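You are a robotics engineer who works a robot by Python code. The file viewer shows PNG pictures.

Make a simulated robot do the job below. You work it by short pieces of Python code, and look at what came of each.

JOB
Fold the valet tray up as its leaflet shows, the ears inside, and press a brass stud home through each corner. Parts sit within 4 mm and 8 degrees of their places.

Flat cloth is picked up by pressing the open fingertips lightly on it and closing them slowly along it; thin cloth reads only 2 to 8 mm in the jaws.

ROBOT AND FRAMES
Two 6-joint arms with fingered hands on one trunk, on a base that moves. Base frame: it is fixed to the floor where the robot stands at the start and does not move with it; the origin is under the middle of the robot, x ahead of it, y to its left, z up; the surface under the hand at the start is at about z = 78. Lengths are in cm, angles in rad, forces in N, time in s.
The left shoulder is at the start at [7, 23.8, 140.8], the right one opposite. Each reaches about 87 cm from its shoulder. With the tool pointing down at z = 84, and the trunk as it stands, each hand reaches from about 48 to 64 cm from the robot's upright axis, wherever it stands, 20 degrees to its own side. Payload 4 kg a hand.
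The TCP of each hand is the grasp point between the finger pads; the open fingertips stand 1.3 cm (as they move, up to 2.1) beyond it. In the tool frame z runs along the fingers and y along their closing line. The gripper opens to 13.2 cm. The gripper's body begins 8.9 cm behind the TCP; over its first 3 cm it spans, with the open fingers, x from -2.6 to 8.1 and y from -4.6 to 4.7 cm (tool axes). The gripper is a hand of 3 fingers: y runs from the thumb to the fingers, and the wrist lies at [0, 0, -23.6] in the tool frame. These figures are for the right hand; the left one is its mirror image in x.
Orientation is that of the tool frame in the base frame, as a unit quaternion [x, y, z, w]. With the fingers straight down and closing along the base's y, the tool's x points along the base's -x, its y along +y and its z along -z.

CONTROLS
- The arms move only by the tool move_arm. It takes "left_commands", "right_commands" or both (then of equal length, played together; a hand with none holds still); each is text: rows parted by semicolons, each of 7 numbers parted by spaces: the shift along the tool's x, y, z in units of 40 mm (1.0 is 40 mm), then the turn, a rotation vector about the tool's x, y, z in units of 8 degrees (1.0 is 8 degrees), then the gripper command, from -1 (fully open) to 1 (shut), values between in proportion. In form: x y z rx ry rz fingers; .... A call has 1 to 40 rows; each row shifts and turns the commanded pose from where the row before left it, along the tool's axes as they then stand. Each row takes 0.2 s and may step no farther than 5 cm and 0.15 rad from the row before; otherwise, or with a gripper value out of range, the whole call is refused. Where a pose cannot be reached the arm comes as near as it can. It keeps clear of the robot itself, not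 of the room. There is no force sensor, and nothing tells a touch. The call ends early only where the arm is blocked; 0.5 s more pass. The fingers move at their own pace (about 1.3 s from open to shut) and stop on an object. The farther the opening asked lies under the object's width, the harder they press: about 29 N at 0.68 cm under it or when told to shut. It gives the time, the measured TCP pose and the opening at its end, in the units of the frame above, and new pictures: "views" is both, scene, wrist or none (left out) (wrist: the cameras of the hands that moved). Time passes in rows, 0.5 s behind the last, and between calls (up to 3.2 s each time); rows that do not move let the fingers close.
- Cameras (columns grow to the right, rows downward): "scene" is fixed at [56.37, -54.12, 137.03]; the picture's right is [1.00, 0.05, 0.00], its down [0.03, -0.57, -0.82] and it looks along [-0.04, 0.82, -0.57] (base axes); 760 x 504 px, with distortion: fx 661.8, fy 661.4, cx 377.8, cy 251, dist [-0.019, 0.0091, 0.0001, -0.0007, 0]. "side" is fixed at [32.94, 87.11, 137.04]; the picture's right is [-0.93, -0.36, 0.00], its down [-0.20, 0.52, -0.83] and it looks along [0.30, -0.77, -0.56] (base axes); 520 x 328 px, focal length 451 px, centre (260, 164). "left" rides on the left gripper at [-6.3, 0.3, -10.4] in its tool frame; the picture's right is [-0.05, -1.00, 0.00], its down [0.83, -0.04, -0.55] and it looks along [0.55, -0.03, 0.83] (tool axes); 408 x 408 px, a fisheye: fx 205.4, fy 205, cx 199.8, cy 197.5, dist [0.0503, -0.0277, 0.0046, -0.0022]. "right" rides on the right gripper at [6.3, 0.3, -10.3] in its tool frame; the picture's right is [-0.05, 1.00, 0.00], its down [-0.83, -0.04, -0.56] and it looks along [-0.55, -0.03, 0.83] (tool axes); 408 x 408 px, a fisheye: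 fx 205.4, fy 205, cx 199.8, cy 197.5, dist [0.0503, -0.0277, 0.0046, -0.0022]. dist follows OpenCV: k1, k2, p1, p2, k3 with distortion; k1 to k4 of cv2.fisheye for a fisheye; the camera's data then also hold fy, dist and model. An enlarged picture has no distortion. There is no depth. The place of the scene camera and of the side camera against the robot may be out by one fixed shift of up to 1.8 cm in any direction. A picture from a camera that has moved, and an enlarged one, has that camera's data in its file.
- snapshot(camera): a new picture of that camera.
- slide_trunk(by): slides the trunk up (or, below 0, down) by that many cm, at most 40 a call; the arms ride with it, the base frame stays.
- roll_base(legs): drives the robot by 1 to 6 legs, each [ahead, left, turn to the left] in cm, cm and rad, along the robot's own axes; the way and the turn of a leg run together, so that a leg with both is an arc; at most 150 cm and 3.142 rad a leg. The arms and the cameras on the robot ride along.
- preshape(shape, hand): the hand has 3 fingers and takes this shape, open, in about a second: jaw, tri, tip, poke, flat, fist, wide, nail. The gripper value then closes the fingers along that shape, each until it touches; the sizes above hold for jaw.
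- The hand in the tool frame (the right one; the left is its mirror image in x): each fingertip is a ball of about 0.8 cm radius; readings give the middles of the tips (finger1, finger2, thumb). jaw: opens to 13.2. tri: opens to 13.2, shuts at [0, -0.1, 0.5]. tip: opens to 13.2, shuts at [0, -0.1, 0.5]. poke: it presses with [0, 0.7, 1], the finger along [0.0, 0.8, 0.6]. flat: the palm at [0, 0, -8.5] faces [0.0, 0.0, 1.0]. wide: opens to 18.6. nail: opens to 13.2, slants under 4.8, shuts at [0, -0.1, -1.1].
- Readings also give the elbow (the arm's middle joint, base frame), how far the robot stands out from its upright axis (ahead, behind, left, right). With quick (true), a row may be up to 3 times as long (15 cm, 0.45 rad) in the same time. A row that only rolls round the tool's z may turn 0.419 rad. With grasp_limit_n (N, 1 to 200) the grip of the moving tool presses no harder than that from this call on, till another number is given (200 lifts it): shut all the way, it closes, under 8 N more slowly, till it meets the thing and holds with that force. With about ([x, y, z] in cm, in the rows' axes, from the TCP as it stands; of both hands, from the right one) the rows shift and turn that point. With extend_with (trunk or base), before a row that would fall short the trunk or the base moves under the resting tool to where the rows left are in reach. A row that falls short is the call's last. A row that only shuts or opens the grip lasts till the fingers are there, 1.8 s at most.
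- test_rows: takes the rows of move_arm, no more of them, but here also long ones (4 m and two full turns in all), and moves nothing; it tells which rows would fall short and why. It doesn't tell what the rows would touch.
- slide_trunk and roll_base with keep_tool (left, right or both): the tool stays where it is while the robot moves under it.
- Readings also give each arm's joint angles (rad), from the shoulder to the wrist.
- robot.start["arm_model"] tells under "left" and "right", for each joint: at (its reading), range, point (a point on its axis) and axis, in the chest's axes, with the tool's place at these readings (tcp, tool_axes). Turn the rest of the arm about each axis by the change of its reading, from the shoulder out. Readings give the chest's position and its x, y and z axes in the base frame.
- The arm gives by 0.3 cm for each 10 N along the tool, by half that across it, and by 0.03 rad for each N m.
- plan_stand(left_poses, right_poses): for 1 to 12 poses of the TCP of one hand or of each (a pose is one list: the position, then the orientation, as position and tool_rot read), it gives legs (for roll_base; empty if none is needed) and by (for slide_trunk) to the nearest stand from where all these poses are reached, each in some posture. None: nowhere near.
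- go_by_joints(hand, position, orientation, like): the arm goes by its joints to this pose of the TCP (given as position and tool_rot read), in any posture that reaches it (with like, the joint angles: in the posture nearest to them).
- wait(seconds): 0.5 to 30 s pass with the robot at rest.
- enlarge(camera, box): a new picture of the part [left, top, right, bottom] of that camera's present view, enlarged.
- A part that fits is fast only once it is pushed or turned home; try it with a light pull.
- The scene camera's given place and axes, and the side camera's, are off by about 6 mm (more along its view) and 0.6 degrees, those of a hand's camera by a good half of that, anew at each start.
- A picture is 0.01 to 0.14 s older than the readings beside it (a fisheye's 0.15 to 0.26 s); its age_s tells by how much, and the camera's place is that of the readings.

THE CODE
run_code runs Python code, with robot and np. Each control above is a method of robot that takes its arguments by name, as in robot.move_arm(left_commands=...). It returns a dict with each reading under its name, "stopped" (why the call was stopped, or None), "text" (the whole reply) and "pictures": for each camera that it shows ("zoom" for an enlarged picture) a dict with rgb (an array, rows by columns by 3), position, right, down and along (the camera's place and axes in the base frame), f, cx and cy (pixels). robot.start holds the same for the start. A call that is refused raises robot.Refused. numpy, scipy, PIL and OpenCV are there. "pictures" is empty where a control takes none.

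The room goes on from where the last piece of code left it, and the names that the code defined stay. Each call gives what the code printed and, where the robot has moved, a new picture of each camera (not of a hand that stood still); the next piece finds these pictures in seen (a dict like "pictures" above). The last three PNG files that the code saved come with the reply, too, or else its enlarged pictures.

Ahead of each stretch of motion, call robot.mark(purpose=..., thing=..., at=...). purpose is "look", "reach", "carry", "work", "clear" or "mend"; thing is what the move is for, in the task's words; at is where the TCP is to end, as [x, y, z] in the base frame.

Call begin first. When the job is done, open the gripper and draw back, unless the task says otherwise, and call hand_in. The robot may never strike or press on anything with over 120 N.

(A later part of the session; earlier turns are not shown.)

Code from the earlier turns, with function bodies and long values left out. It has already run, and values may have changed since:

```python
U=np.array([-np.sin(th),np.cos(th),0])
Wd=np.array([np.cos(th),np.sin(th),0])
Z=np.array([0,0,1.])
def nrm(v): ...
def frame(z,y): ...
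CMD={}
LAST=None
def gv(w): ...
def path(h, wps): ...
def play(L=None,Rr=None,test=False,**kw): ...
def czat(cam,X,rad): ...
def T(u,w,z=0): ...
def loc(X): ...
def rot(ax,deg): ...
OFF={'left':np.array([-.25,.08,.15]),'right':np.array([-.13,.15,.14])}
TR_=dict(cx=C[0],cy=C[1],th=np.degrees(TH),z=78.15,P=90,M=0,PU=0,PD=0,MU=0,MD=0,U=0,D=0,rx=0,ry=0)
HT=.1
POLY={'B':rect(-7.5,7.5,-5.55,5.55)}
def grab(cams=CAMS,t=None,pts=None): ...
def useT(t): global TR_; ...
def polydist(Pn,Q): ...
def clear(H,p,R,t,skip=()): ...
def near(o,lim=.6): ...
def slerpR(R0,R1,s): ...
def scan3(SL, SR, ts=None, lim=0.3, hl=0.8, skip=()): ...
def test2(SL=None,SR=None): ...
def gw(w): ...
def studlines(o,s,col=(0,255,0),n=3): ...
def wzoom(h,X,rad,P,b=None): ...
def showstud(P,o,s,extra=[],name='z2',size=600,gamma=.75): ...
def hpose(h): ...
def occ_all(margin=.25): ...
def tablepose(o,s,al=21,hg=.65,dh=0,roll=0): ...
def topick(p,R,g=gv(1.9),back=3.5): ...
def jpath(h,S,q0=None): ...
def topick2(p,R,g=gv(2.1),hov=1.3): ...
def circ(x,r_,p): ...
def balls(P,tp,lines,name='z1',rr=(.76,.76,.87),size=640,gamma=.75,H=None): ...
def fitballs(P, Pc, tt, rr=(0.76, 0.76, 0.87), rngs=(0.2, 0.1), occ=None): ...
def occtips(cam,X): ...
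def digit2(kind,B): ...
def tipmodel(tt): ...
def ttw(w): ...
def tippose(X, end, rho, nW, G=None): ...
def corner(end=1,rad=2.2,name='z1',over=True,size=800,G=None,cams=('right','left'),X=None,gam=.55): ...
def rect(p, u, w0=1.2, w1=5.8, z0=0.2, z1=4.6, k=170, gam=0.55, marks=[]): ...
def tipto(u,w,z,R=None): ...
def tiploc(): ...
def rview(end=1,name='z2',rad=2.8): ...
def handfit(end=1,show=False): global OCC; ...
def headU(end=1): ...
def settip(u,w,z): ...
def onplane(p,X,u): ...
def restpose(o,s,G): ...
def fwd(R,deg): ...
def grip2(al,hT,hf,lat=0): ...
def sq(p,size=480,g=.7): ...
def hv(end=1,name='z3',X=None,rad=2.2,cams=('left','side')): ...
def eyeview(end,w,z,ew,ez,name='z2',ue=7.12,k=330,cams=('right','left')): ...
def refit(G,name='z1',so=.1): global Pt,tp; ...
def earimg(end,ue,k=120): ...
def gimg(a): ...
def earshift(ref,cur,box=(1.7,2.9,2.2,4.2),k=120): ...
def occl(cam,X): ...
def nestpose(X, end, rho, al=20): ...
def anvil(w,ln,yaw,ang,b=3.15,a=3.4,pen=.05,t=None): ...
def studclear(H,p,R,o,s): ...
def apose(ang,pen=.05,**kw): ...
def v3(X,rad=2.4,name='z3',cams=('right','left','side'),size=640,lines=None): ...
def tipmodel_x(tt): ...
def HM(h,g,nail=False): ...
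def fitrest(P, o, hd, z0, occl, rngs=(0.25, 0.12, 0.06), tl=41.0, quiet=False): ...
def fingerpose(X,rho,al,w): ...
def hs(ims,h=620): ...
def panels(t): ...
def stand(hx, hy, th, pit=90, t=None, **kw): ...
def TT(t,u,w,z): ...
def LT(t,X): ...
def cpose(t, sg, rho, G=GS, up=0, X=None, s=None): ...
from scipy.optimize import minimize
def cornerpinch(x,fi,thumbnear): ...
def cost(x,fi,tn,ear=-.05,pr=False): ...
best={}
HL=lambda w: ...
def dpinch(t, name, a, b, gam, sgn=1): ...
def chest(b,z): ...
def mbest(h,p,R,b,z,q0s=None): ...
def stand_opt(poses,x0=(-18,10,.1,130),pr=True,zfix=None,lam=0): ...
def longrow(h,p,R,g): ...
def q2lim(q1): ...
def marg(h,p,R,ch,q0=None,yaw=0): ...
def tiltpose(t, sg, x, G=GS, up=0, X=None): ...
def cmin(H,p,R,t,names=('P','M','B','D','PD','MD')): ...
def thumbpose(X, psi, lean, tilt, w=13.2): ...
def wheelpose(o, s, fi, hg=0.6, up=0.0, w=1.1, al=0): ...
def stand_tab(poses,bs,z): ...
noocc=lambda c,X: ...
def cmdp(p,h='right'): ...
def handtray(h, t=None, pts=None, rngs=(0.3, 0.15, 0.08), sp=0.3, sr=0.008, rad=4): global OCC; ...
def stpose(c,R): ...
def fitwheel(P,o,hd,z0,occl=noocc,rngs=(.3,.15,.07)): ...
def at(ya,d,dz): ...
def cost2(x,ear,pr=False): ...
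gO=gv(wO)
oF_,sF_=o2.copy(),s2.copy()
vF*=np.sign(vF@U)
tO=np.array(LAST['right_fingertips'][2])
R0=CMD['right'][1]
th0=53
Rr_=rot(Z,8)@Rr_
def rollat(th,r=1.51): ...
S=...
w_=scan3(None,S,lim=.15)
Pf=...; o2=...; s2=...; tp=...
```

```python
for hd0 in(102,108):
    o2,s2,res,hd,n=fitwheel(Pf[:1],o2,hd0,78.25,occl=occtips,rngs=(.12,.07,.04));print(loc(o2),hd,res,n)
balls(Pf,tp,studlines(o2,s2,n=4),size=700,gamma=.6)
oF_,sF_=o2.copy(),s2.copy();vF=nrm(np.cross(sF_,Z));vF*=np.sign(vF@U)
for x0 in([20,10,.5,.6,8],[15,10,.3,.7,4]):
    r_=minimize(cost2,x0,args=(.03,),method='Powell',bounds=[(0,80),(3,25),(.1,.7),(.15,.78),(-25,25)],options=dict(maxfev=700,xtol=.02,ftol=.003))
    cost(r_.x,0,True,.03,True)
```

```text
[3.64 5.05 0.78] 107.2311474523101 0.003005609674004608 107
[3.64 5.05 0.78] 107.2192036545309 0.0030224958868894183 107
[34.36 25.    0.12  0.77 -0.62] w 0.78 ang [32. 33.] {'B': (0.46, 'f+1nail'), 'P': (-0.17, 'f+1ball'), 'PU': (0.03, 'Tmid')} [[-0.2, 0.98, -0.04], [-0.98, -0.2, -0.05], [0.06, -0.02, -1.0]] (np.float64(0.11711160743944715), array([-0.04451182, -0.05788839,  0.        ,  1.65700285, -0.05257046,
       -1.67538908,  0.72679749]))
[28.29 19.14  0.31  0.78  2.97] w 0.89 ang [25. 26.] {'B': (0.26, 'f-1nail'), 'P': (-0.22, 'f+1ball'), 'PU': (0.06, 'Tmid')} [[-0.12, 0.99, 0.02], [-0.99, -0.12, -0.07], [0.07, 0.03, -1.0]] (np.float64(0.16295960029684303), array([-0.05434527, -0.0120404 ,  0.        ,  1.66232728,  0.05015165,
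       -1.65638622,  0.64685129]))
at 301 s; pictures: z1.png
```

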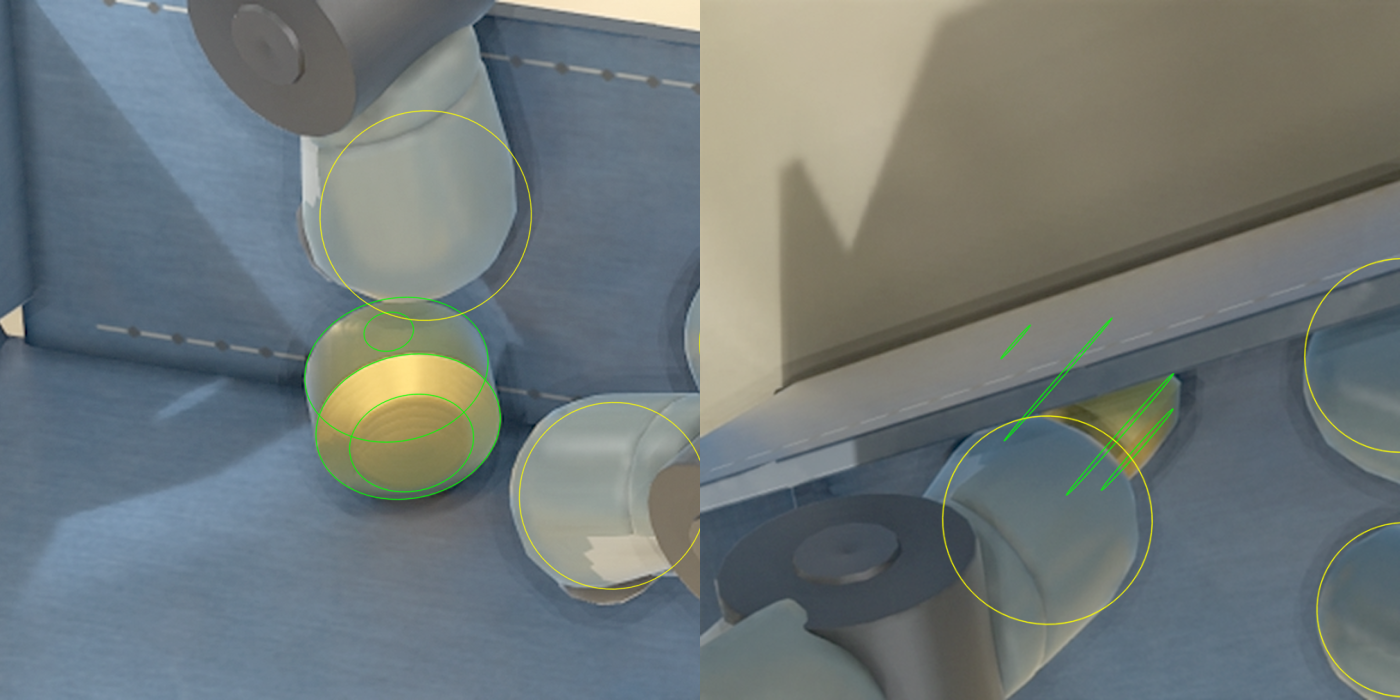

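```python
PROF=np.array([[0,-.53],[.21,-.53],[.21,0],[.775,0],[.775,.78],[.52,1.],[0,1.]])
def sdf(X,o,s):
    Y=X-o;h=-(Y@s);e=Y+h*s;r=np.linalg.norm(e);e=e/r;q=np.array([r,h]);b=None
    for A,B in zip(PROF[:-1],PROF[1:]):
        k=np.clip((q-A)@(B-A)/((B-A)@(B-A)),0,1);d=q-(A+k*(B-A))
        if b is None or d@d<b@b: b=d
    L=np.linalg.norm(b);return L,(b[0]*e-b[1]*s)/L
def ballon(w,z,side,r):
    f=lambda u:sdf(T(u,w,z),oF_,sF_)[0]-r;u0=loc(oF_-.4*sF_)[0]
    from scipy.optimize import brentq
    try: u=brentq(f,u0+side*.2,u0+side*2.5)
    except Exception: return None,None
    return T(u,w,z),sdf(T(u,w,z),oF_,sF_)[1]
def gpinch(x):
    N,nN=ballon(x[0],x[1],1,.81);F,nF=ballon(x[2],x[3],-1,.76)
    if N is None or F is None: return None
    L=np.linalg.norm(N-F);w=np.sqrt(L*L-1.44-.0064)-1.74;tt=ttw(w);v=nrm(tt[0]-tt[2]);vw=nrm(F-N)
    R=rot(vw,x[4])@frame(vw,-Z)@frame(v,[0,0,1.]).T
    return N-R@tt[2],R,w,[np.degrees(np.arccos(-vw@nN)),np.degrees(np.arccos(vw@nF))]
def gcost(x,wall,pr=False):
    g_=gpinch(x)
    if g_ is None: return 300
    p,R,w,ang=g_;H=tipmodel(ttw(w+.45));X=H[0]@R.T+p;pen=0;o={};soft=np.isin(H[2],['Tmid','Tdist'])
    for n,(o_,e1,e2,nn) in panels(TR_).items():
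        if n not in('B','P','PU'): continue
        Y=X-o_;d=(np.hypot(polydist(POLY[n],np.stack([Y@e1,Y@e2],1)),np.maximum(abs(Y@nn)-HT,0))-H[1]);k=d.argmin();o[n]=(round(float(d[k]),2),str(H[2][k]))
        pen+=max(0,(np.where(soft&(X[:,2]>81),wall if n=='P' else -.05,.02)-d).max())
    if pr: print(x.round(2),'w',round(w,2),'ang',np.round(ang),near(o,.5),(R.T@np.array([U,Wd,Z]).T).round(2).tolist())
    return max(ang)+150*pen
from scipy.optimize import differential_evolution
for wall in(0,-.25,-.5):
    r_=differential_evolution(gcost,[(3.6,4.8),(.9,1.8),(4.2,4.8),(.9,1.5),(-8,20)],args=(wall,),maxiter=28,popsize=9,seed=1,polish=False,tol=.005);gcost(r_.x,wall,True);best['w',wall]=r_.x
```

```text
[3.96 1.27 4.76 0.98 1.26] w 1.06 ang [17. 17.] {'B': (0.02, 'f+1nail'), 'P': (0.02, 'f+1ball'), 'PU': (-0.03, 'Tmid')} [[-0.14, 0.99, -0.01], [-0.99, -0.14, -0.07], [0.08, 0.0, -1.0]]
[3.96 1.26 4.75 0.99 1.81] w 1.05 ang [17. 18.] {'B': (0.03, 'f-1nail'), 'P': (0.02, 'f+1ball'), 'PU': (-0.05, 'Tmid')} [[-0.14, 0.99, 0.0], [-0.99, -0.14, -0.07], [0.07, 0.01, -1.0]]
[3.95 1.27 4.76 0.99 1.84] w 1.05 ang [17. 18.] {'B': (0.03, 'f-1nail'), 'P': (0.02, 'f+1ball'), 'PU': (-0.02, 'Tmid')} [[-0.14, 0.99, 0.0], [-0.99, -0.14, -0.08], [0.07, 0.01, -1.0]]
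at 301 s; pictures: none, as the robot has not moved
```

```python
xG=np.array([4.0,1.22,4.74,1.0,1.5]);gcost(xG,0,True);pP,RP,wP,ang=gpinch(xG);gO=gv(wP+.55)
S=path('right',[(3,cmdp(pP+1.85*Z-.75*U-.1*Wd),slerpR(CMD['right'][1],RP,.7),gO),(3,cmdp(pP+.8*Z-.06*Wd),RP,gO),(1,None,None,None)])
w_=scan3(None,S,lim=.1);print(w_,[studclear(HM('right',g),p+OFF['right'],R,oF_,sF_) for p,R,g in S],[m for m,q in jpath('right',S)])
if w_>-.03 and test2(None,S):
    robot.mark(purpose='mend',thing='stud',at=list(pP));play(None,S)
    Pt,Pw=handtray('right');tt=np.array(LAST['right_fingertips']);tp=tt@Pt[1].T+Pt[0];print(loc(tp))
    Pf=[czat('scene',oF_,3.),wzoom('right',oF_,3.,Pt)];balls(Pf,tp,studlines(oF_,sF_,n=4),size=850,gamma=.6)
```

```text
[4.   1.22 4.74 1.   1.5 ] w 1.07 ang [18. 17.] {'B': (0.04, 'f-1nail'), 'P': (0.04, 'f+1ball'), 'PU': (-0.17, 'Tmid')} [[-0.16, 0.99, 0.01], [-0.99, -0.16, -0.05], [0.05, 0.01, -1.0]]
0.19 [(0.86, 'Tball'), (0.97, 'Tball'), (1.01, 'Tball'), (0.87, 'Tball'), (0.62, 'Tball'), (0.5, 'f+1ball'), (0.5, 'f+1ball')] [0.22, 0.23, 0.21, 0.19, 0.17, 0.15, 0.15]
t 303.2 stopped None base [-4.56, 21.79, 0.35] chest [-4.37, 22.17, 137.51]
left [32.39 39.39 91.6 ] err [-0.02  0.39  0.15] rot [ 0.1  0.4 -0.1] w 13.87 [[-1.23, 7.73, 0.32], [1.27, 7.82, 0.24], [-0.03, -7.92, 0.2]] [0.045, 0.051, 0.0, 1.424, 1.279, -1.628, -0.122]
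right [39.36 14.23 80.71] err [ 0.49 -0.53  0.34] rot [ 0.1 -0.   0.2] w 1.51 [[1.19, 1.58, 0.51], [-1.13, 1.47, 0.44], [0.06, -1.67, 0.42]] [-0.073, -0.012, 0.0, 1.71, 0.03, -1.669, 0.682]
right shift [ 0.1  -0.04 -0.  ] rot deg [0.22 0.46 0.31] n 429 res 0.21
[[1.52 4.62 1.76]
 [1.98 2.35 1.82]
 [4.89 4.   2.04]]
at 303 s; pictures: scene, right, side, z1.png
```

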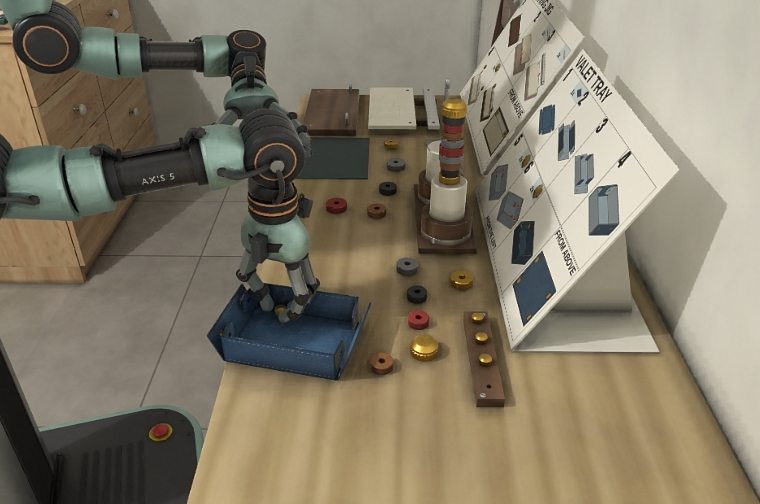

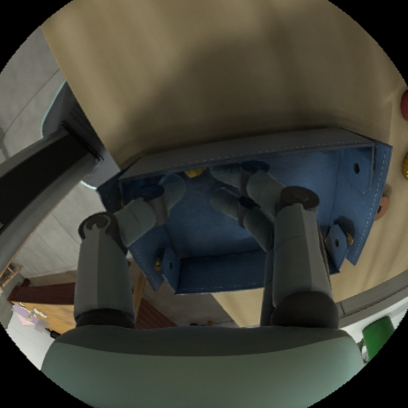

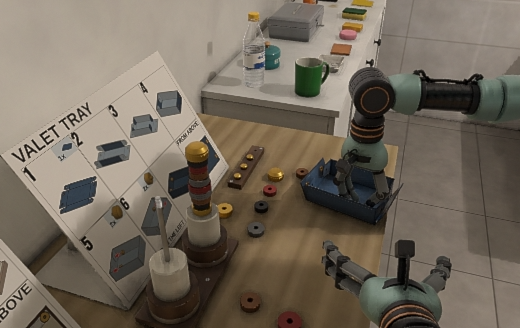

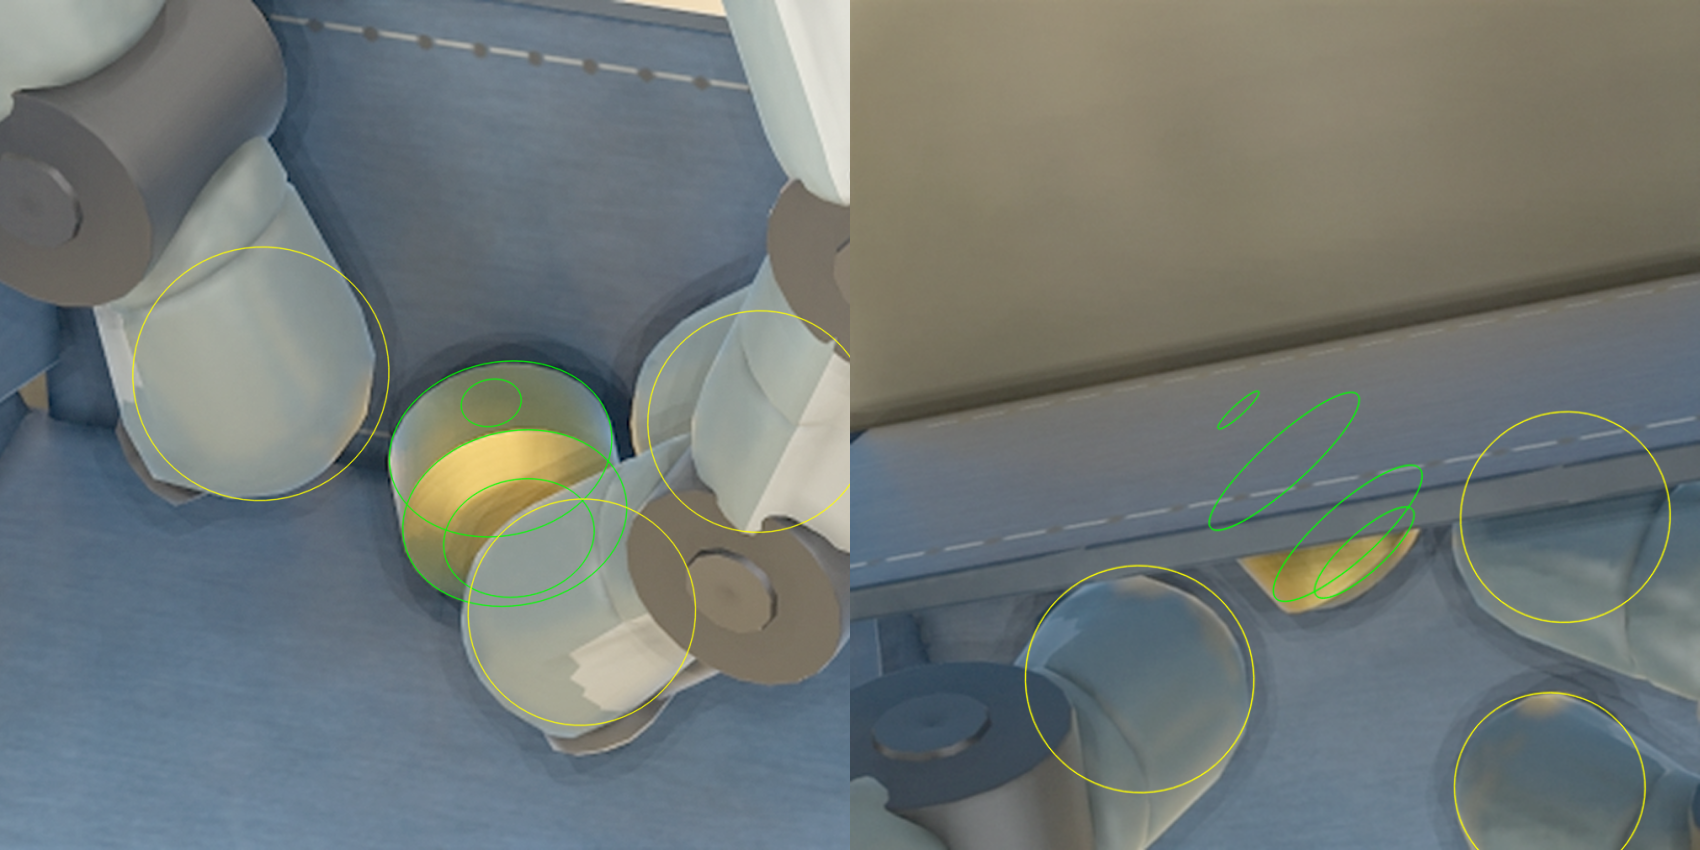

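```python
S=path('right',[(3,cmdp(pP+.01*Z),RP,gO),(1,None,None,None)])
robot.mark(purpose='mend',thing='stud',at=list(pP));play(None,S)
play(None,[(S[-1][0],RP,gv(.6))],grasp_limit_n=5)
tt=np.array(LAST['right_fingertips']);L_=np.linalg.norm(tt[0]-tt[2]);print('pair',L_)
p0,R0=CMD['right'];cS=oF_-.45*sF_-.06*Wd;cT=R0.T@(cS-p0-OFF['right']);sT=R0.T@sF_
if L_>2.85:
    S=path('right',[(2,p0+.45*Z-.35*Wd-.3*U,R0,None),(3,p0+.55*Z-2.6*Wd-2.2*U,R0,None),(1,None,None,None)])
    if test2(None,S): robot.mark(purpose='mend',thing='stud',at=list(S[-1][0]+OFF['right']));play(None,S)
Pt=hpose('right');tt=np.array(LAST['right_fingertips']);tp=tt@Pt[1].T+Pt[0];s1=Pt[1]@sT;o1=Pt[0]+Pt[1]@cT+.45*s1
Pf=[czat('scene',o1,3.),wzoom('right',o1,3.,Pt)];balls(Pf,tp,studlines(o1,s1,n=4),size=850,gamma=.6)
```

```text
t 304.1 stopped None base [-4.56, 21.79, 0.35] chest [-4.38, 22.18, 137.51]
left [32.38 39.4  91.61] err [-0.03  0.4   0.16] rot [ 0.1  0.4 -0.1] w 13.87 [[-1.23, 7.73, 0.32], [1.27, 7.82, 0.24], [-0.03, -7.92, 0.2]] [0.045, 0.051, 0.0, 1.424, 1.279, -1.628, -0.122]
right [39.51 14.32 79.87] err [ 0.63 -0.5   0.29] rot [0.4 0.  0.3] w 1.52 [[1.19, 1.58, 0.51], [-1.13, 1.47, 0.44], [0.06, -1.67, 0.42]] [-0.068, -0.012, 0.0, 1.679, 0.03, -1.642, 0.682]
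t 304.9 stopped None base [-4.56, 21.79, 0.35] chest [-4.38, 22.17, 137.51]
left [32.38 39.39 91.61] err [-0.03  0.39  0.16] rot [ 0.1  0.4 -0.1] w 13.87 [[-1.23, 7.73, 0.32], [1.27, 7.82, 0.24], [-0.03, -7.92, 0.2]] [0.045, 0.051, 0.0, 1.424, 1.279, -1.628, -0.122]
right [39.51 14.46 79.78] err [ 0.63 -0.36  0.2 ] rot [ 0.2 -0.1  0.3] w 1.2 [[1.32, 1.34, 0.46], [-1.23, 1.08, 0.38], [-0.03, -1.32, 0.32]] [-0.07, -0.014, 0.0, 1.676, 0.028, -1.639, 0.682]
pair 2.9862518313096102
t 306.4 stopped None base [-4.56, 21.79, 0.35] chest [-4.38, 22.16, 137.51]
left [32.38 39.39 91.61] err [-0.03  0.39  0.16] rot [ 0.1  0.4 -0.1] w 13.87 [[-1.23, 7.73, 0.32], [1.27, 7.82, 0.24], [-0.03, -7.92, 0.2]] [0.045, 0.051, 0.0, 1.424, 1.279, -1.628, -0.122]
right [41.24 11.45 80.39] err [ 0.66 -0.43  0.26] rot [ 0.2 -0.1  0.3] w 0.56 [[1.19, 1.12, 0.56], [-1.14, 1.08, 0.44], [-0.05, -1.23, 0.37]] [-0.052, 0.091, 0.0, 1.674, 0.134, -1.653, 0.695]
at 306 s; pictures: scene, right, side, z1.png
```

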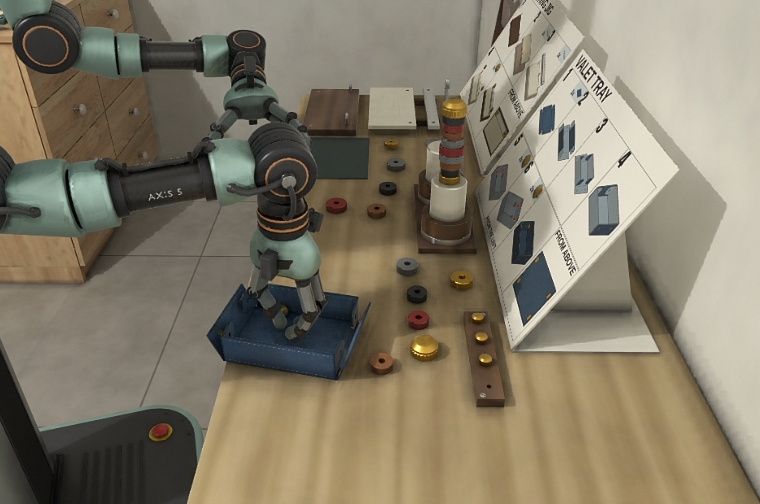

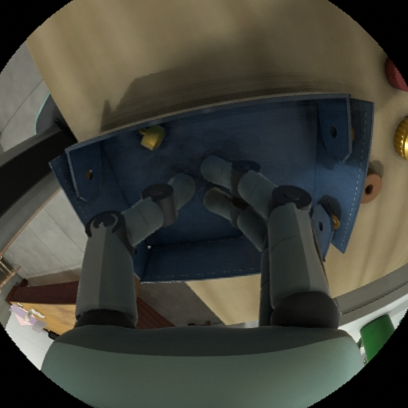

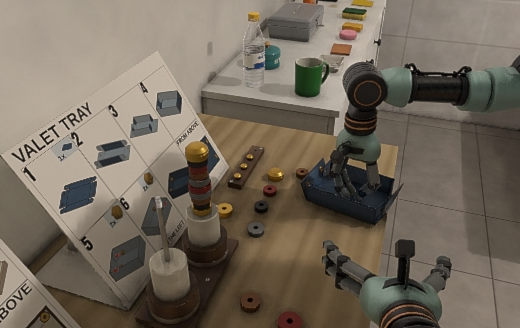

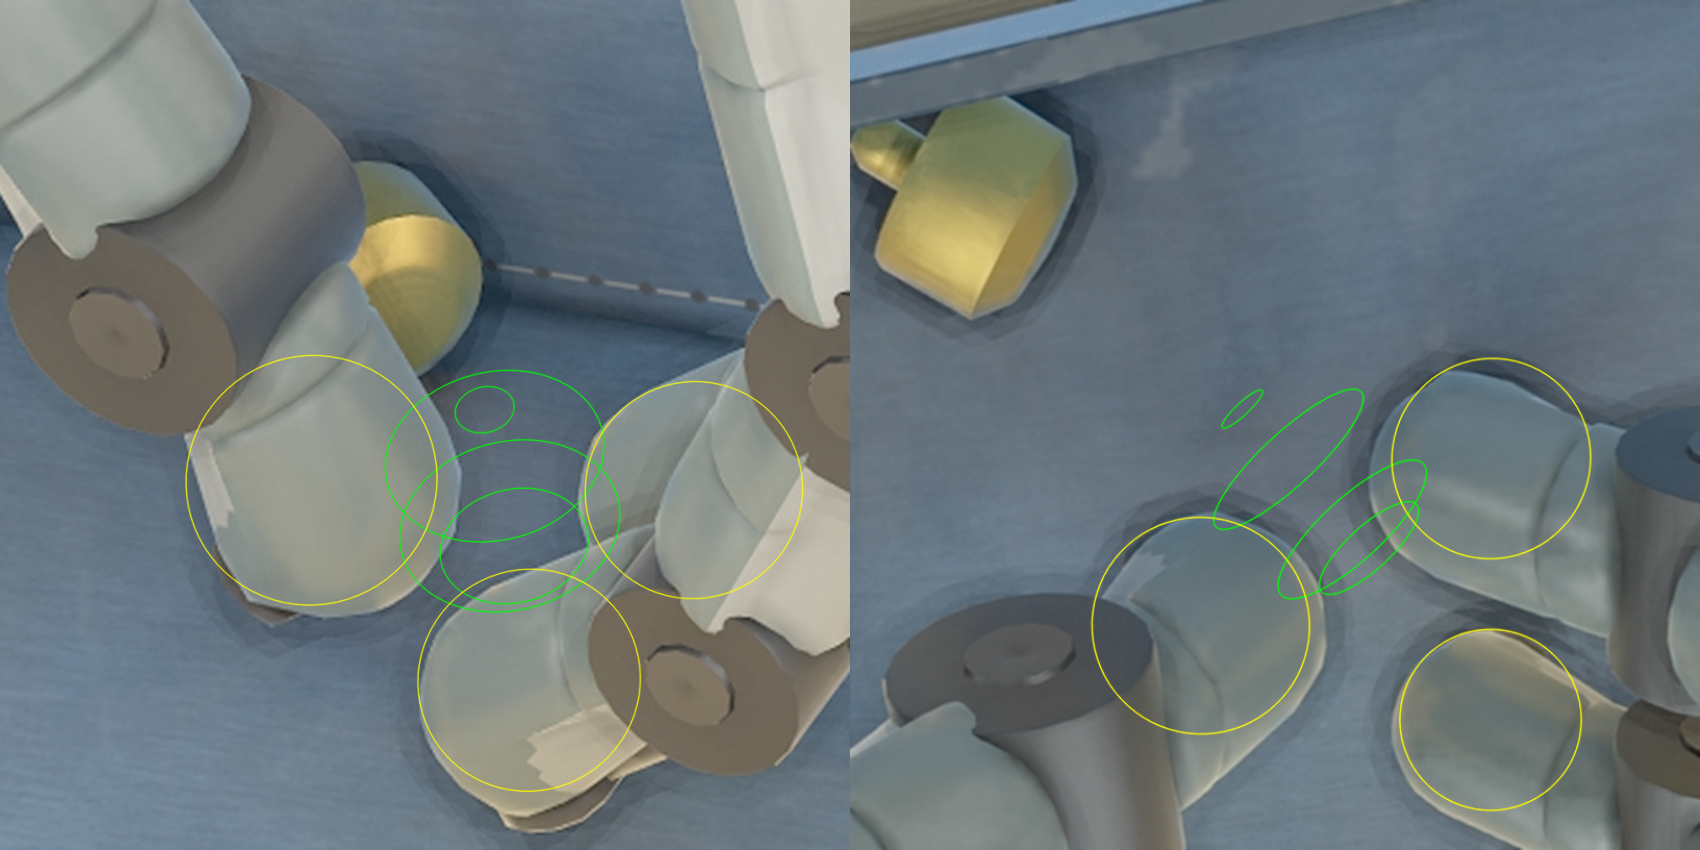

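```python
OCC=occ_all();t,Pq=fit2(grab(cams=('scene','side')),['cx','cy','th','P','PU'],rngs=(.3,.15,.08));useT(t)
Pt,Pw=handtray('right');tp=tt@Pt[1].T+Pt[0];og=T(3.6,4.9,.78);pw_=wzoom('right',og,2.4,Pt)
fits=[fitwheel([pw_],og+d,hd,78.25,rngs=(.2,.1,.05)) for hd in(115,125) for d in(0,-.3*U,.3*U)]
o2,s2,res,hd,n=min(fits,key=lambda f:f[2]);print(loc(o2),hd,res,n);showstud([pw_,czat('scene',o2,2.4)],o2,s2,size=700,gamma=.55)
oF_,sF_=o2.copy(),s2.copy();vF=nrm(np.cross(sF_,Z));vF*=np.sign(vF@U)
H=HM('right',gv(1.6))
for fw in(0,1.5,3):
  for d in(1.2,1.8,2.4,3.2,4):
    o=oF_+d*vF-fw*U;print(fw,d,loc(o-.45*sF_)[:2],[{k:v for k,v in near(clear(H,*wheelpose(o,sF_,fi,.5,.2),TR_),.2).items() if k not in('B','table')} for fi in(0,1)])
```

```text
{'cx': 41.91, 'cy': 10.25, 'th': 79.99, 'P': 84.16, 'PU': 79.01} {'P': 215, 'PU': 85, 'M': 244, 'MU': 19, 'U': 92, 'MD': 33, 'D': 53} med res mm 0.17 {'scene': [-0.02, 0.05, 0.14], 'side': [0.01, -0.03, 0.09]}
right shift [ 0.03 -0.14 -0.13] rot deg [ 0.2  -0.01  0.14] n 276 res 0.23
[3.53 4.83 0.78] 125.91944643578115 0.00507327495072903 112
0 1.2 [4.04 3.65] [{'P': (-0.72, 'f+1mid'), 'PU': (0.09, 'Tmid')}, {'P': (-0.94, 'Tdist')}]
0 1.8 [4.45 3.22] [{'P': (-0.3, 'f+1mid'), 'PU': (0.17, 'Tmid')}, {'P': (-1.0, 'Tmid')}]
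0 2.4 [4.87 2.79] [{'P': (0.11, 'f+1mid'), 'U': (0.07, 'Tmid')}, {'P': (-1.0, 'Tmid')}]
0 3.2 [5.43 2.22] [{'U': (-0.37, 'Tmid')}, {'P': (-0.58, 'Tmid'), 'MU': (-0.01, 'f-1mid')}]
0 4 [5.98 1.64] [{'U': (-0.88, 'Tmid')}, {'P': (-0.13, 'Tmid'), 'MU': (-0.42, 'f-1mid'), 'U': (-0.16, 'f-1mid')}]
1.5 1.2 [2.54 3.65] [{'P': (-0.72, 'f+1mid')}, {'P': (-0.94, 'Tdist')}]
1.5 1.8 [2.95 3.22] [{'P': (-0.3, 'f+1mid')}, {'P': (-1.0, 'Tmid')}]
1.5 2.4 [3.37 2.79] [{'P': (0.11, 'f+1mid')}, {'P': (-1.0, 'Tmid')}]
1.5 3.2 [3.93 2.22] [{}, {'P': (-0.58, 'Tmid')}]
1.5 4 [4.48 1.64] [{}, {'P': (-0.13, 'Tmid')}]
3 1.2 [1.04 3.65] [{'P': (-0.72, 'f+1mid')}, {'P': (-0.94, 'Tdist')}]
3 1.8 [1.45 3.22] [{'P': (-0.3, 'f+1mid')}, {'P': (-1.0, 'Tmid')}]
3 2.4 [1.87 2.79] [{'P': (0.11, 'f+1mid')}, {'P': (-1.0, 'Tmid')}]
3 3.2 [2.43 2.22] [{}, {'P': (-0.58, 'Tmid')}]
3 4 [2.98 1.64] [{}, {'P': (-0.13, 'Tmid')}]
at 306 s; pictures: z2.png
```

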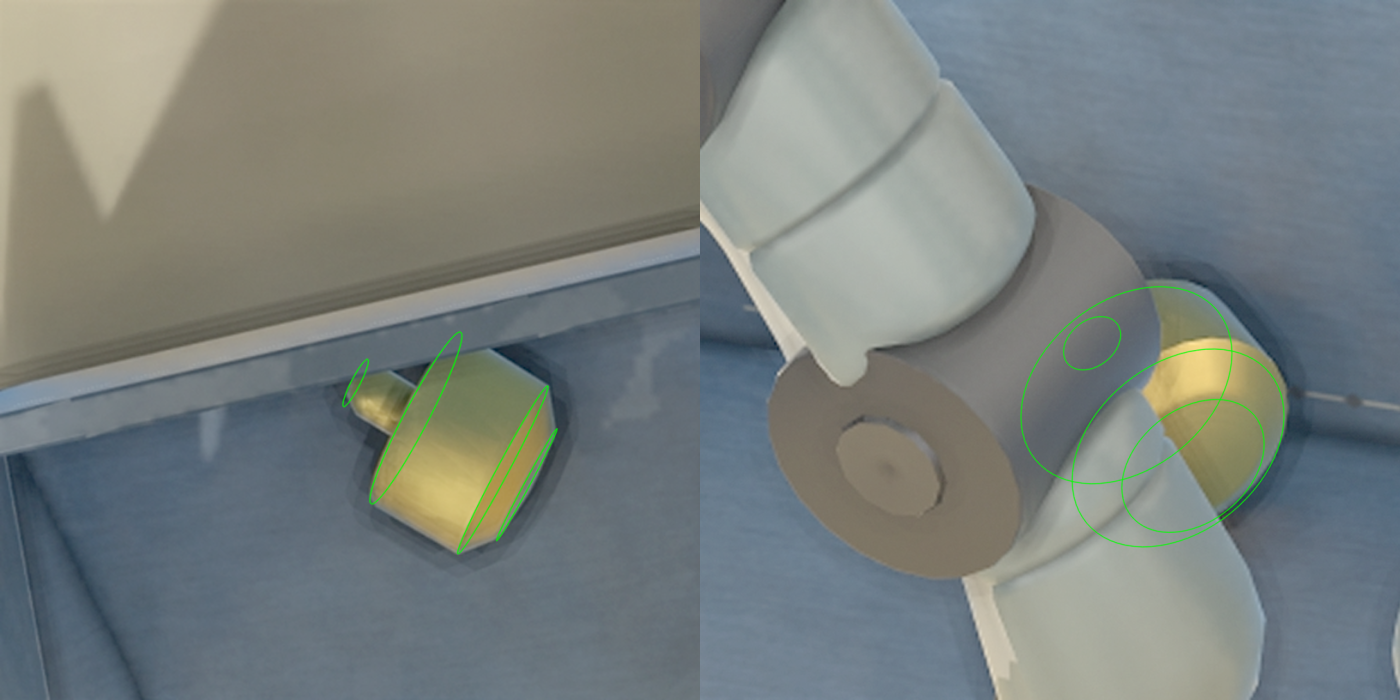

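```python
OFF['right']=OFF['right']+(Pt[0]-hpose('right')[0])*.7
wO=1.2;gO=gv(wO);tO=ttw(wO)[2]+[0,.05,-.04]
def stroke(o,s,dirn,a0,a1,R,r=1.5,hh_=.42,n=6):
    def at(a,r=r): d=np.radians(a-a0)*1.58;b=np.radians(a);return cmdp(o-hh_*s+d*dirn+r*(-np.cos(b)*dirn+np.sin(b)*Z)-R@tO),R,gO
    return at
at=stroke(oF_,sF_,vF,86,128,Rr_)
S=path('right',[(2,CMD['right'][0]+1.1*Z+.5*Wd+.1*U,slerpR(CMD['right'][1],Rr_,.4),gO),(3,*at(86,2.0)),(2,*at(86,1.52))])+[at(a) for a in(92,100,108,116,123,128)]+[at(128),at(128,1.8),(at(128,1.8)[0]+.65*Z,Rr_,gO),(at(128,1.8)[0]+.65*Z,Rr_,gO)]
w_=scan3(None,S,lim=.15);print(w_,[studclear(HM('right',g),p+OFF['right'],R,oF_,sF_) for p,R,g in S[:7]])
if w_>-.02 and test2(None,S):
    robot.mark(purpose='mend',thing='stud',at=list(S[-1][0]+OFF['right']));play(None,S)
    Pt,Pw=handtray('right');tt=np.array(LAST['right_fingertips']);tp=tt@Pt[1].T+Pt[0];print(loc(tp));og=oF_+1.1*vF
    Pf=[czat('scene',og,3.),wzoom('right',og,3.,Pt)]
    fits=[fitwheel(Pf[1:],og+d*vF,126,78.25,occl=occtips,rngs=(.2,.1,.05)) for d in(-.6,-.3,0,.3)]
    o2,s2,res,hd,n=min(fits,key=lambda f:f[2]);print(loc(o2),hd,res,n);balls(Pf,tp,studlines(o2,s2,n=4),size=850,gamma=.6)
```

```text
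4 {'r': {'P': (0.02, 'f+1ball')}} (20.52, 'f-1nail', 'cam')
5 {'r': {'P': (0.01, 'f+1ball')}} (20.52, 'f-1nail', 'cam')
6 {'r': {'P': (-0.0, 'f+1ball')}} (20.55, 'f-1nail', 'cam')
11 {'r': {'B': (0.13, 'f-1nail')}} (21.26, 'f-1nail', 'cam')
12 {'r': {'B': (0.05, 'f-1nail')}} (21.37, 'f-1nail', 'cam')
13 {'r': {'B': (0.05, 'f-1nail')}} (21.37, 'f-1nail', 'cam')
-0.0 [(1.87, 'Tnail'), (1.6, 'Tnail'), (0.93, 'Tnail'), (0.46, 'Tball'), (0.33, 'Tball'), (0.11, 'Tball'), (-0.15, 'Tball')]
t 310.1 stopped None base [-4.56, 21.79, 0.35] chest [-4.36, 22.14, 137.51]
left [32.39 39.37 91.6 ] err [-0.02  0.37  0.15] rot [ 0.1  0.4 -0.1] w 13.87 [[-1.23, 7.73, 0.32], [1.27, 7.82, 0.24], [-0.03, -7.92, 0.2]] [0.045, 0.051, 0.0, 1.424, 1.279, -1.628, -0.122]
right [39.2  13.07 81.08] err [ 0.67 -0.5   0.19] rot [ 0.3 -0.1  0.1] w 1.22 [[1.17, 1.27, 0.5], [-1.22, 1.37, 0.49], [0.05, -1.48, 0.33]] [-0.005, 0.157, 0.0, 1.607, 0.405, -1.752, 0.913]
right shift [ 0.16 -0.06  0.03] rot deg [ 0.22 -0.05 -0.  ] n 325 res 0.27
[[1.76 3.07 2.02]
 [2.52 0.8  1.92]
 [4.59 2.92 2.92]]
[4.2  4.11 0.78] 129.16803678042282 0.005102435833737804 117
at 310 s; pictures: scene, right, side, z1.png
```

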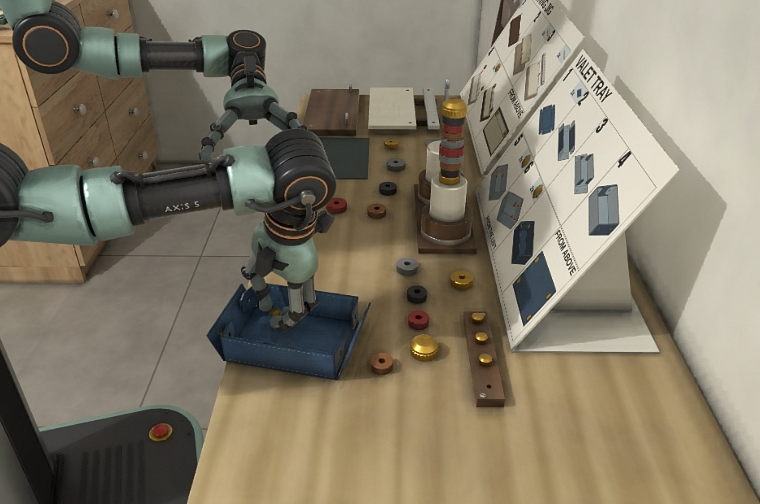

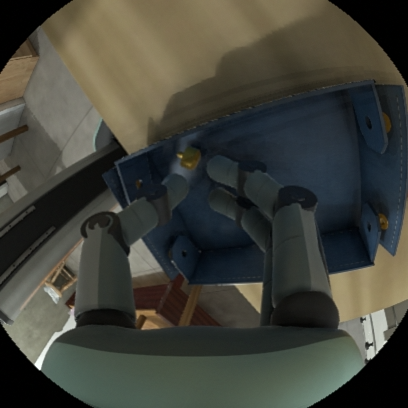

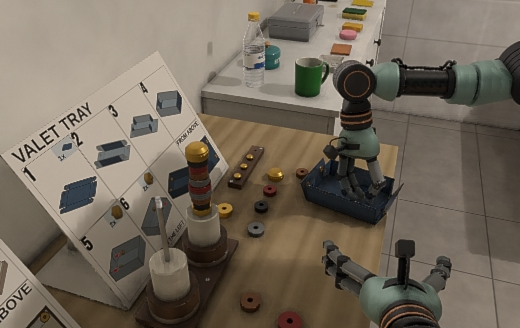

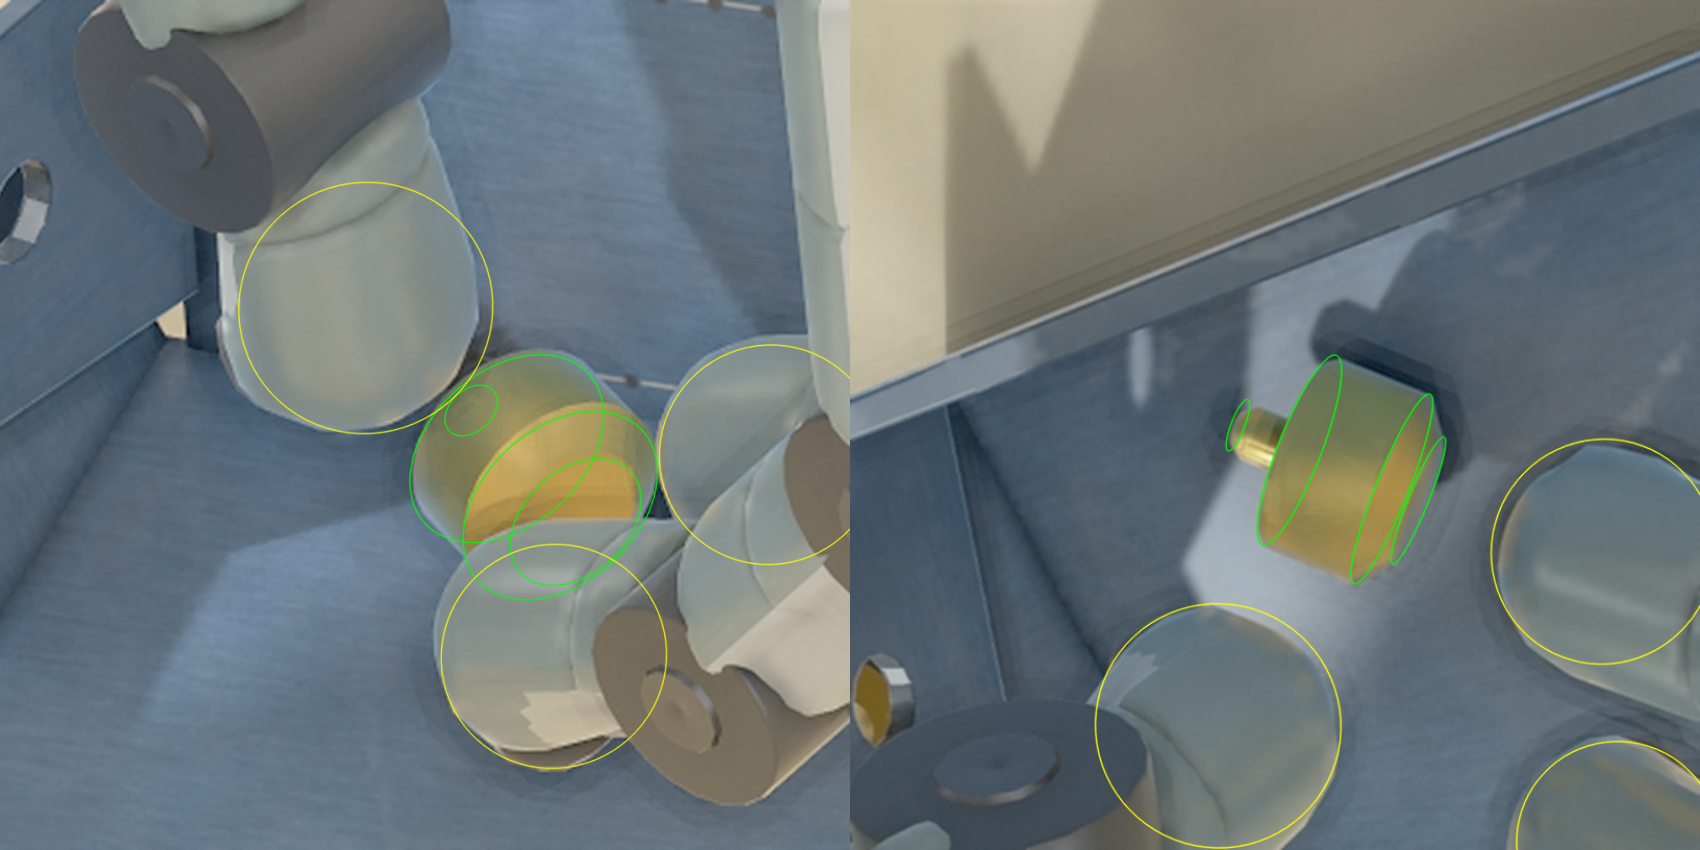

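```python
oF_,sF_=o2.copy(),s2.copy();vF=nrm(np.cross(sF_,Z));vF*=np.sign(vF@U);OFF['right']=OFF['right']+(Pt[0]-hpose('right')[0])*.6
H=HM('right',gv(1.6))
for d in(1.2,1.5,1.8,2.1):
    print(d,{k:v for k,v in near(clear(H,*wheelpose(oF_+d*vF,sF_,0,.5,.2),TR_),.3).items() if k not in('B','table')})
a0,a1=62,124
def at(a,r=1.5,ya=None):
    R=rot(Z,np.interp(a,[a0+8,a1],[0,24]) if ya is None else ya)@Rr_;return stroke(oF_,sF_,vF,a0,a1,R)(a,r)
S=path('right',[(2,at(a0)[0]+.85*Z+.8*vF,Rr_,gO),(2,*at(a0,1.95)),(2,*at(a0,1.53))])+[at(a) for a in(68,76,85,94,103,111,118,124)]+[at(a1),at(a1,1.8)]
S+=[(S[-1][0]+.65*Z,S[-1][1],gO)]*2
w_=scan3(None,S,lim=.15);print(w_,[studclear(HM('right',g),p+OFF['right'],R,oF_,sF_) for p,R,g in S[:6]],[m for m,q in jpath('right',S)])
if w_>-.02 and test2(None,S):
    robot.mark(purpose='mend',thing='stud',at=list(S[-1][0]+OFF['right']));play(None,S)
    Pt,Pw=handtray('right');tt=np.array(LAST['right_fingertips']);tp=tt@Pt[1].T+Pt[0];print(loc(tp));og=oF_+1.45*vF
    Pf=[czat('scene',og,3.),wzoom('right',og,3.,Pt)]
    fits=[fitwheel(Pf[1:],og+d*vF,hd,78.25,occl=occtips,rngs=(.2,.1,.05)) for d in(-.4,0,.4) for hd in(129,140)]
    o2,s2,res,hd,n=min(fits,key=lambda f:f[2]);print(loc(o2),hd,res,n);balls(Pf,tp,studlines(o2,s2,n=4),size=850,gamma=.6)
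```

```text
1.2 {'P': (-0.19, 'f+1mid')}
1.5 {'P': (0.03, 'f+1mid'), 'U': (0.21, 'Tmid')}
1.8 {'P': (0.25, 'f+1mid'), 'U': (0.05, 'Tmid')}
2.1 {'U': (-0.1, 'Tmid')}
3 {'r': {'P': (0.1, 'f+1ball')}} (20.53, 'f-1nail', 'cam')
4 {'r': {'P': (0.1, 'f+1ball')}} (20.55, 'f-1nail', 'cam')
13 {'r': {'B': (0.11, 'f-1nail')}} (19.02, 'f-1nail', 'cam')
14 {'r': {'B': (0.11, 'f-1nail')}} (19.02, 'f-1nail', 'cam')
0.1 [(0.6, 'Tball'), (0.51, 'Tball'), (0.4, 'Tball'), (0.27, 'Tball'), (0.09, 'Tball'), (-0.15, 'Tball')] [0.22, 0.22, 0.23, 0.24, 0.24, 0.25, 0.25, 0.23, 0.22, 0.2, 0.19, 0.17, 0.17, 0.16, 0.16, 0.15, 0.13, 0.13]
t 313.8 stopped None base [-4.56, 21.79, 0.35] chest [-4.37, 22.16, 137.51]
left [32.38 39.38 91.62] err [-0.03  0.38  0.17] rot [ 0.1  0.4 -0.1] w 13.87 [[-1.23, 7.73, 0.32], [1.27, 7.82, 0.24], [-0.03, -7.92, 0.2]] [0.045, 0.051, 0.0, 1.424, 1.279, -1.628, -0.122]
right [38.15 12.84 81.06] err [ 0.55 -0.41  0.12] rot [ 0.4  0.3 -0.1] w 1.32 [[1.17, 1.27, 0.5], [-1.22, 1.37, 0.49], [0.05, -1.48, 0.33]] [0.028, 0.096, 0.0, 1.578, 0.264, -1.848, 0.492]
right shift [ 0.03  0.08 -0.13] rot deg [-0.02  0.3  -0.37] n 113 res 0.16
[[3.09 3.2  1.92]
 [2.88 0.81 1.83]
 [5.62 1.92 2.84]]
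[5.09 2.95 0.78] 135.63268506007853 0.006890271593448915 78
at 314 s; pictures: scene, right, side, z1.png
```

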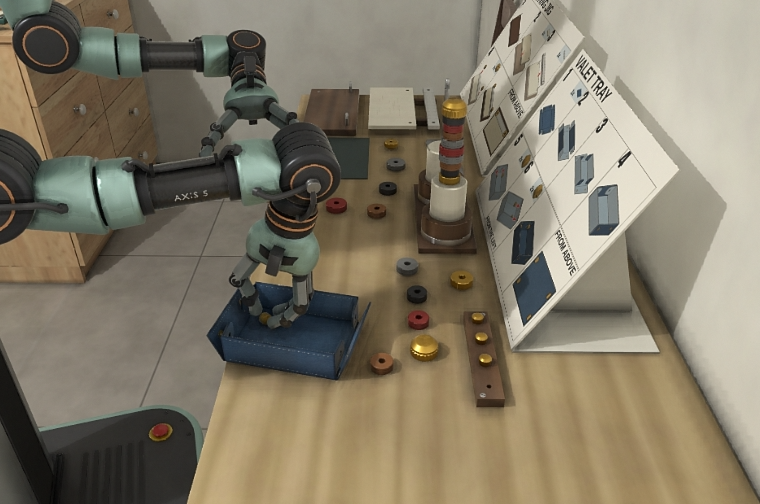

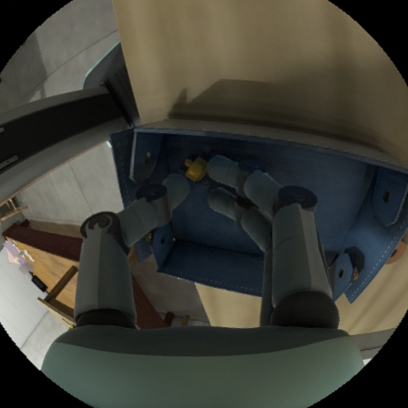

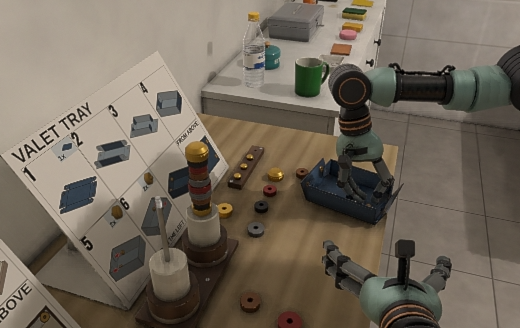

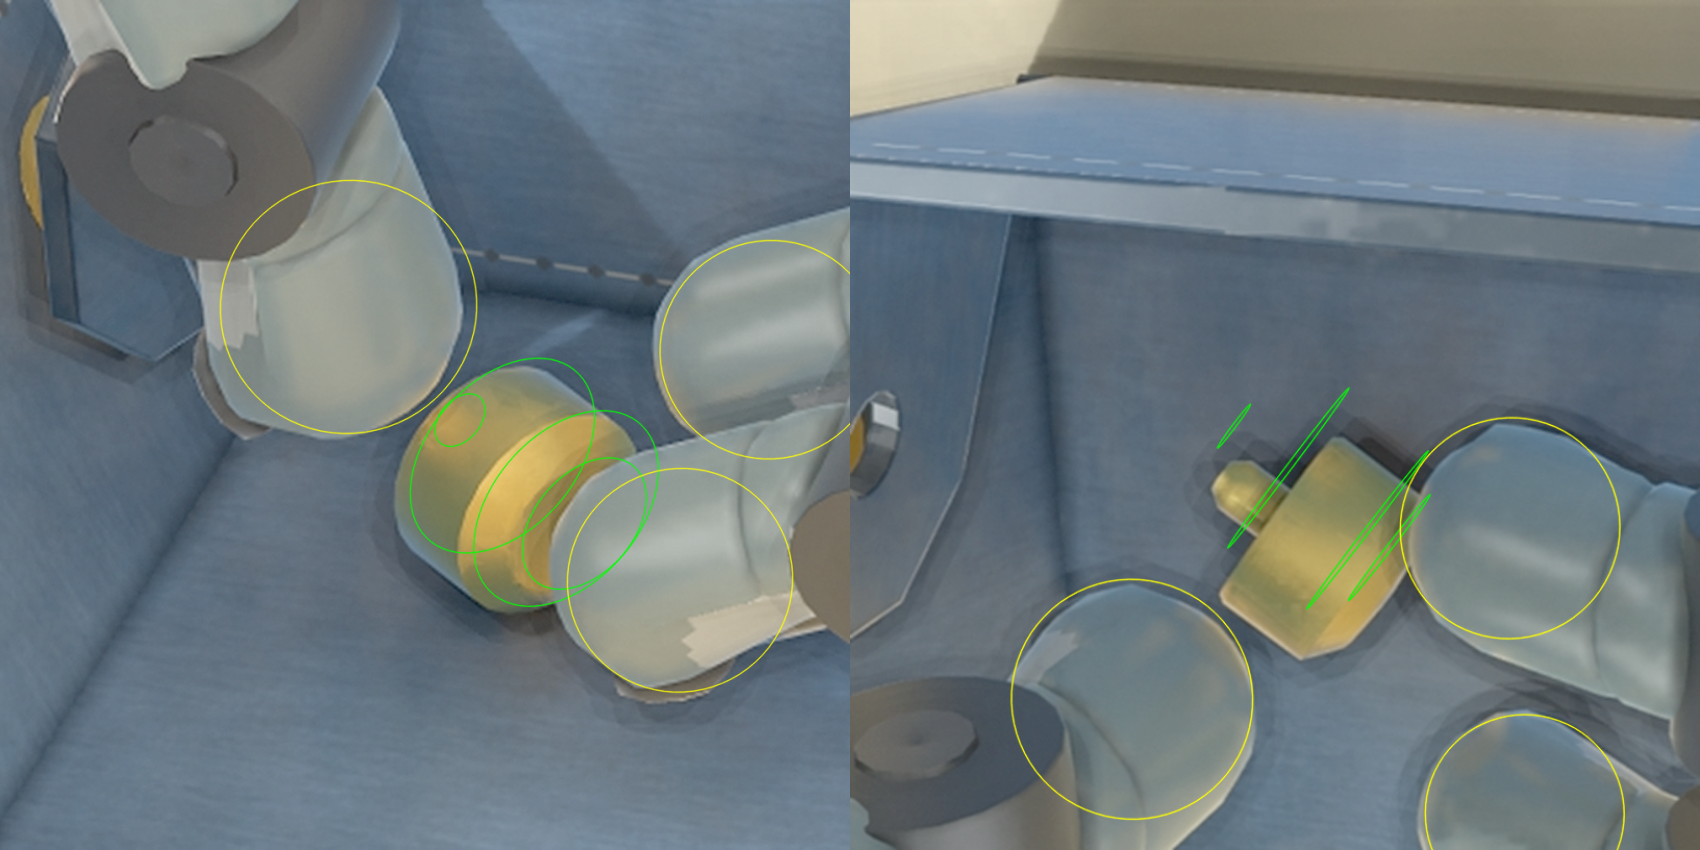

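```python
o2,s2,res,hd,n=fitwheel(Pf[:1],o2-.12*Wd+.05*U,137,78.25,occl=occtips,rngs=(.15,.08,.04));print(loc(o2),hd,res,n)
def handstud(o,s,tt,z0=78.25,wheel=True):
    # the hand's shift: across the wrist camera's ray from the stud, along it from the tips in the scene picture
    global Pt,tp
    Pc=hpose('right');Pt=Pc;tp=tt@Pc[1].T+Pc[0];p=wzoom('right',o-.4*s,2.6,Pc);hd=np.degrees(np.arctan2(s[1],s[0]));ray=nrm(o-p['position']);A=frame(ray,[.2,.9,.1])[:,:2]
    F=[(fitwheel([p],o+A@d,hd,z0,occl=occtips,rngs=(.15,.08,.04)) if wheel else fitrest([p],o+A@d,hd,z0,occtips,rngs=(.15,.08,.04),quiet=True)) for d in((0,0),(.2,0),(-.2,0),(0,.2),(0,-.2))]
    f=min(F,key=lambda f:f[2]);d0=(o-.4*s)-(f[0]-.4*f[1]);d0=d0-ray*(d0@ray)
    ps=czat('scene',o,3.);d1=fitballs([ps],(Pc[0]+d0,Pc[1]),tt);r2=nrm(o-ps['position']);d1=d1-r2*(d1@r2);e=ray-r2*(ray@r2);k=(d1@e)/(e@e+.1);d=d0+k*ray
    print('wrist fit res',round(f[2],3),'heading',round(np.degrees(np.arctan2(f[1][1],f[1][0])),1),'shift',d.round(2),'left over',(d1-k*e).round(2))
    Pt=(Pc[0]+d,Pc[1]);tp=tt@Pt[1].T+Pt[0];balls([ps,wzoom('right',o-.4*s,3.,Pt)],tp,studlines(o,s,n=4),size=750,gamma=.6);return d
d=handstud(o2,s2,tt)
H=HM('right',gv(1.6))
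for al in(0,-4,4): print(al,near(clear(H,*wheelpose(o2,s2,0,.45,.2,al=al),TR_),.3))
```

```text
[5.2  2.85 0.78] 137.11733347881525 0.004235707226640916 99
hand shift [-0.03  0.01 -0.09] res 0.033 64
wrist fit res 0.007 heading 135.2 shift [-0.06  0.06 -0.07] left over [ 0.   -0.   -0.01]
0 {'B': (0.03, 'f-1nail'), 'P': (-0.35, 'f+1mid'), 'table': (0.23, 'f-1nail')}
-4 {'B': (0.02, 'Tnail'), 'P': (-0.43, 'f+1mid'), 'U': (0.29, 'Tmid'), 'table': (0.22, 'Tnail')}
4 {'B': (-0.07, 'f-1nail'), 'P': (-0.26, 'f+1mid'), 'table': (0.04, 'f-1nail')}
at 314 s; pictures: z1.png
```

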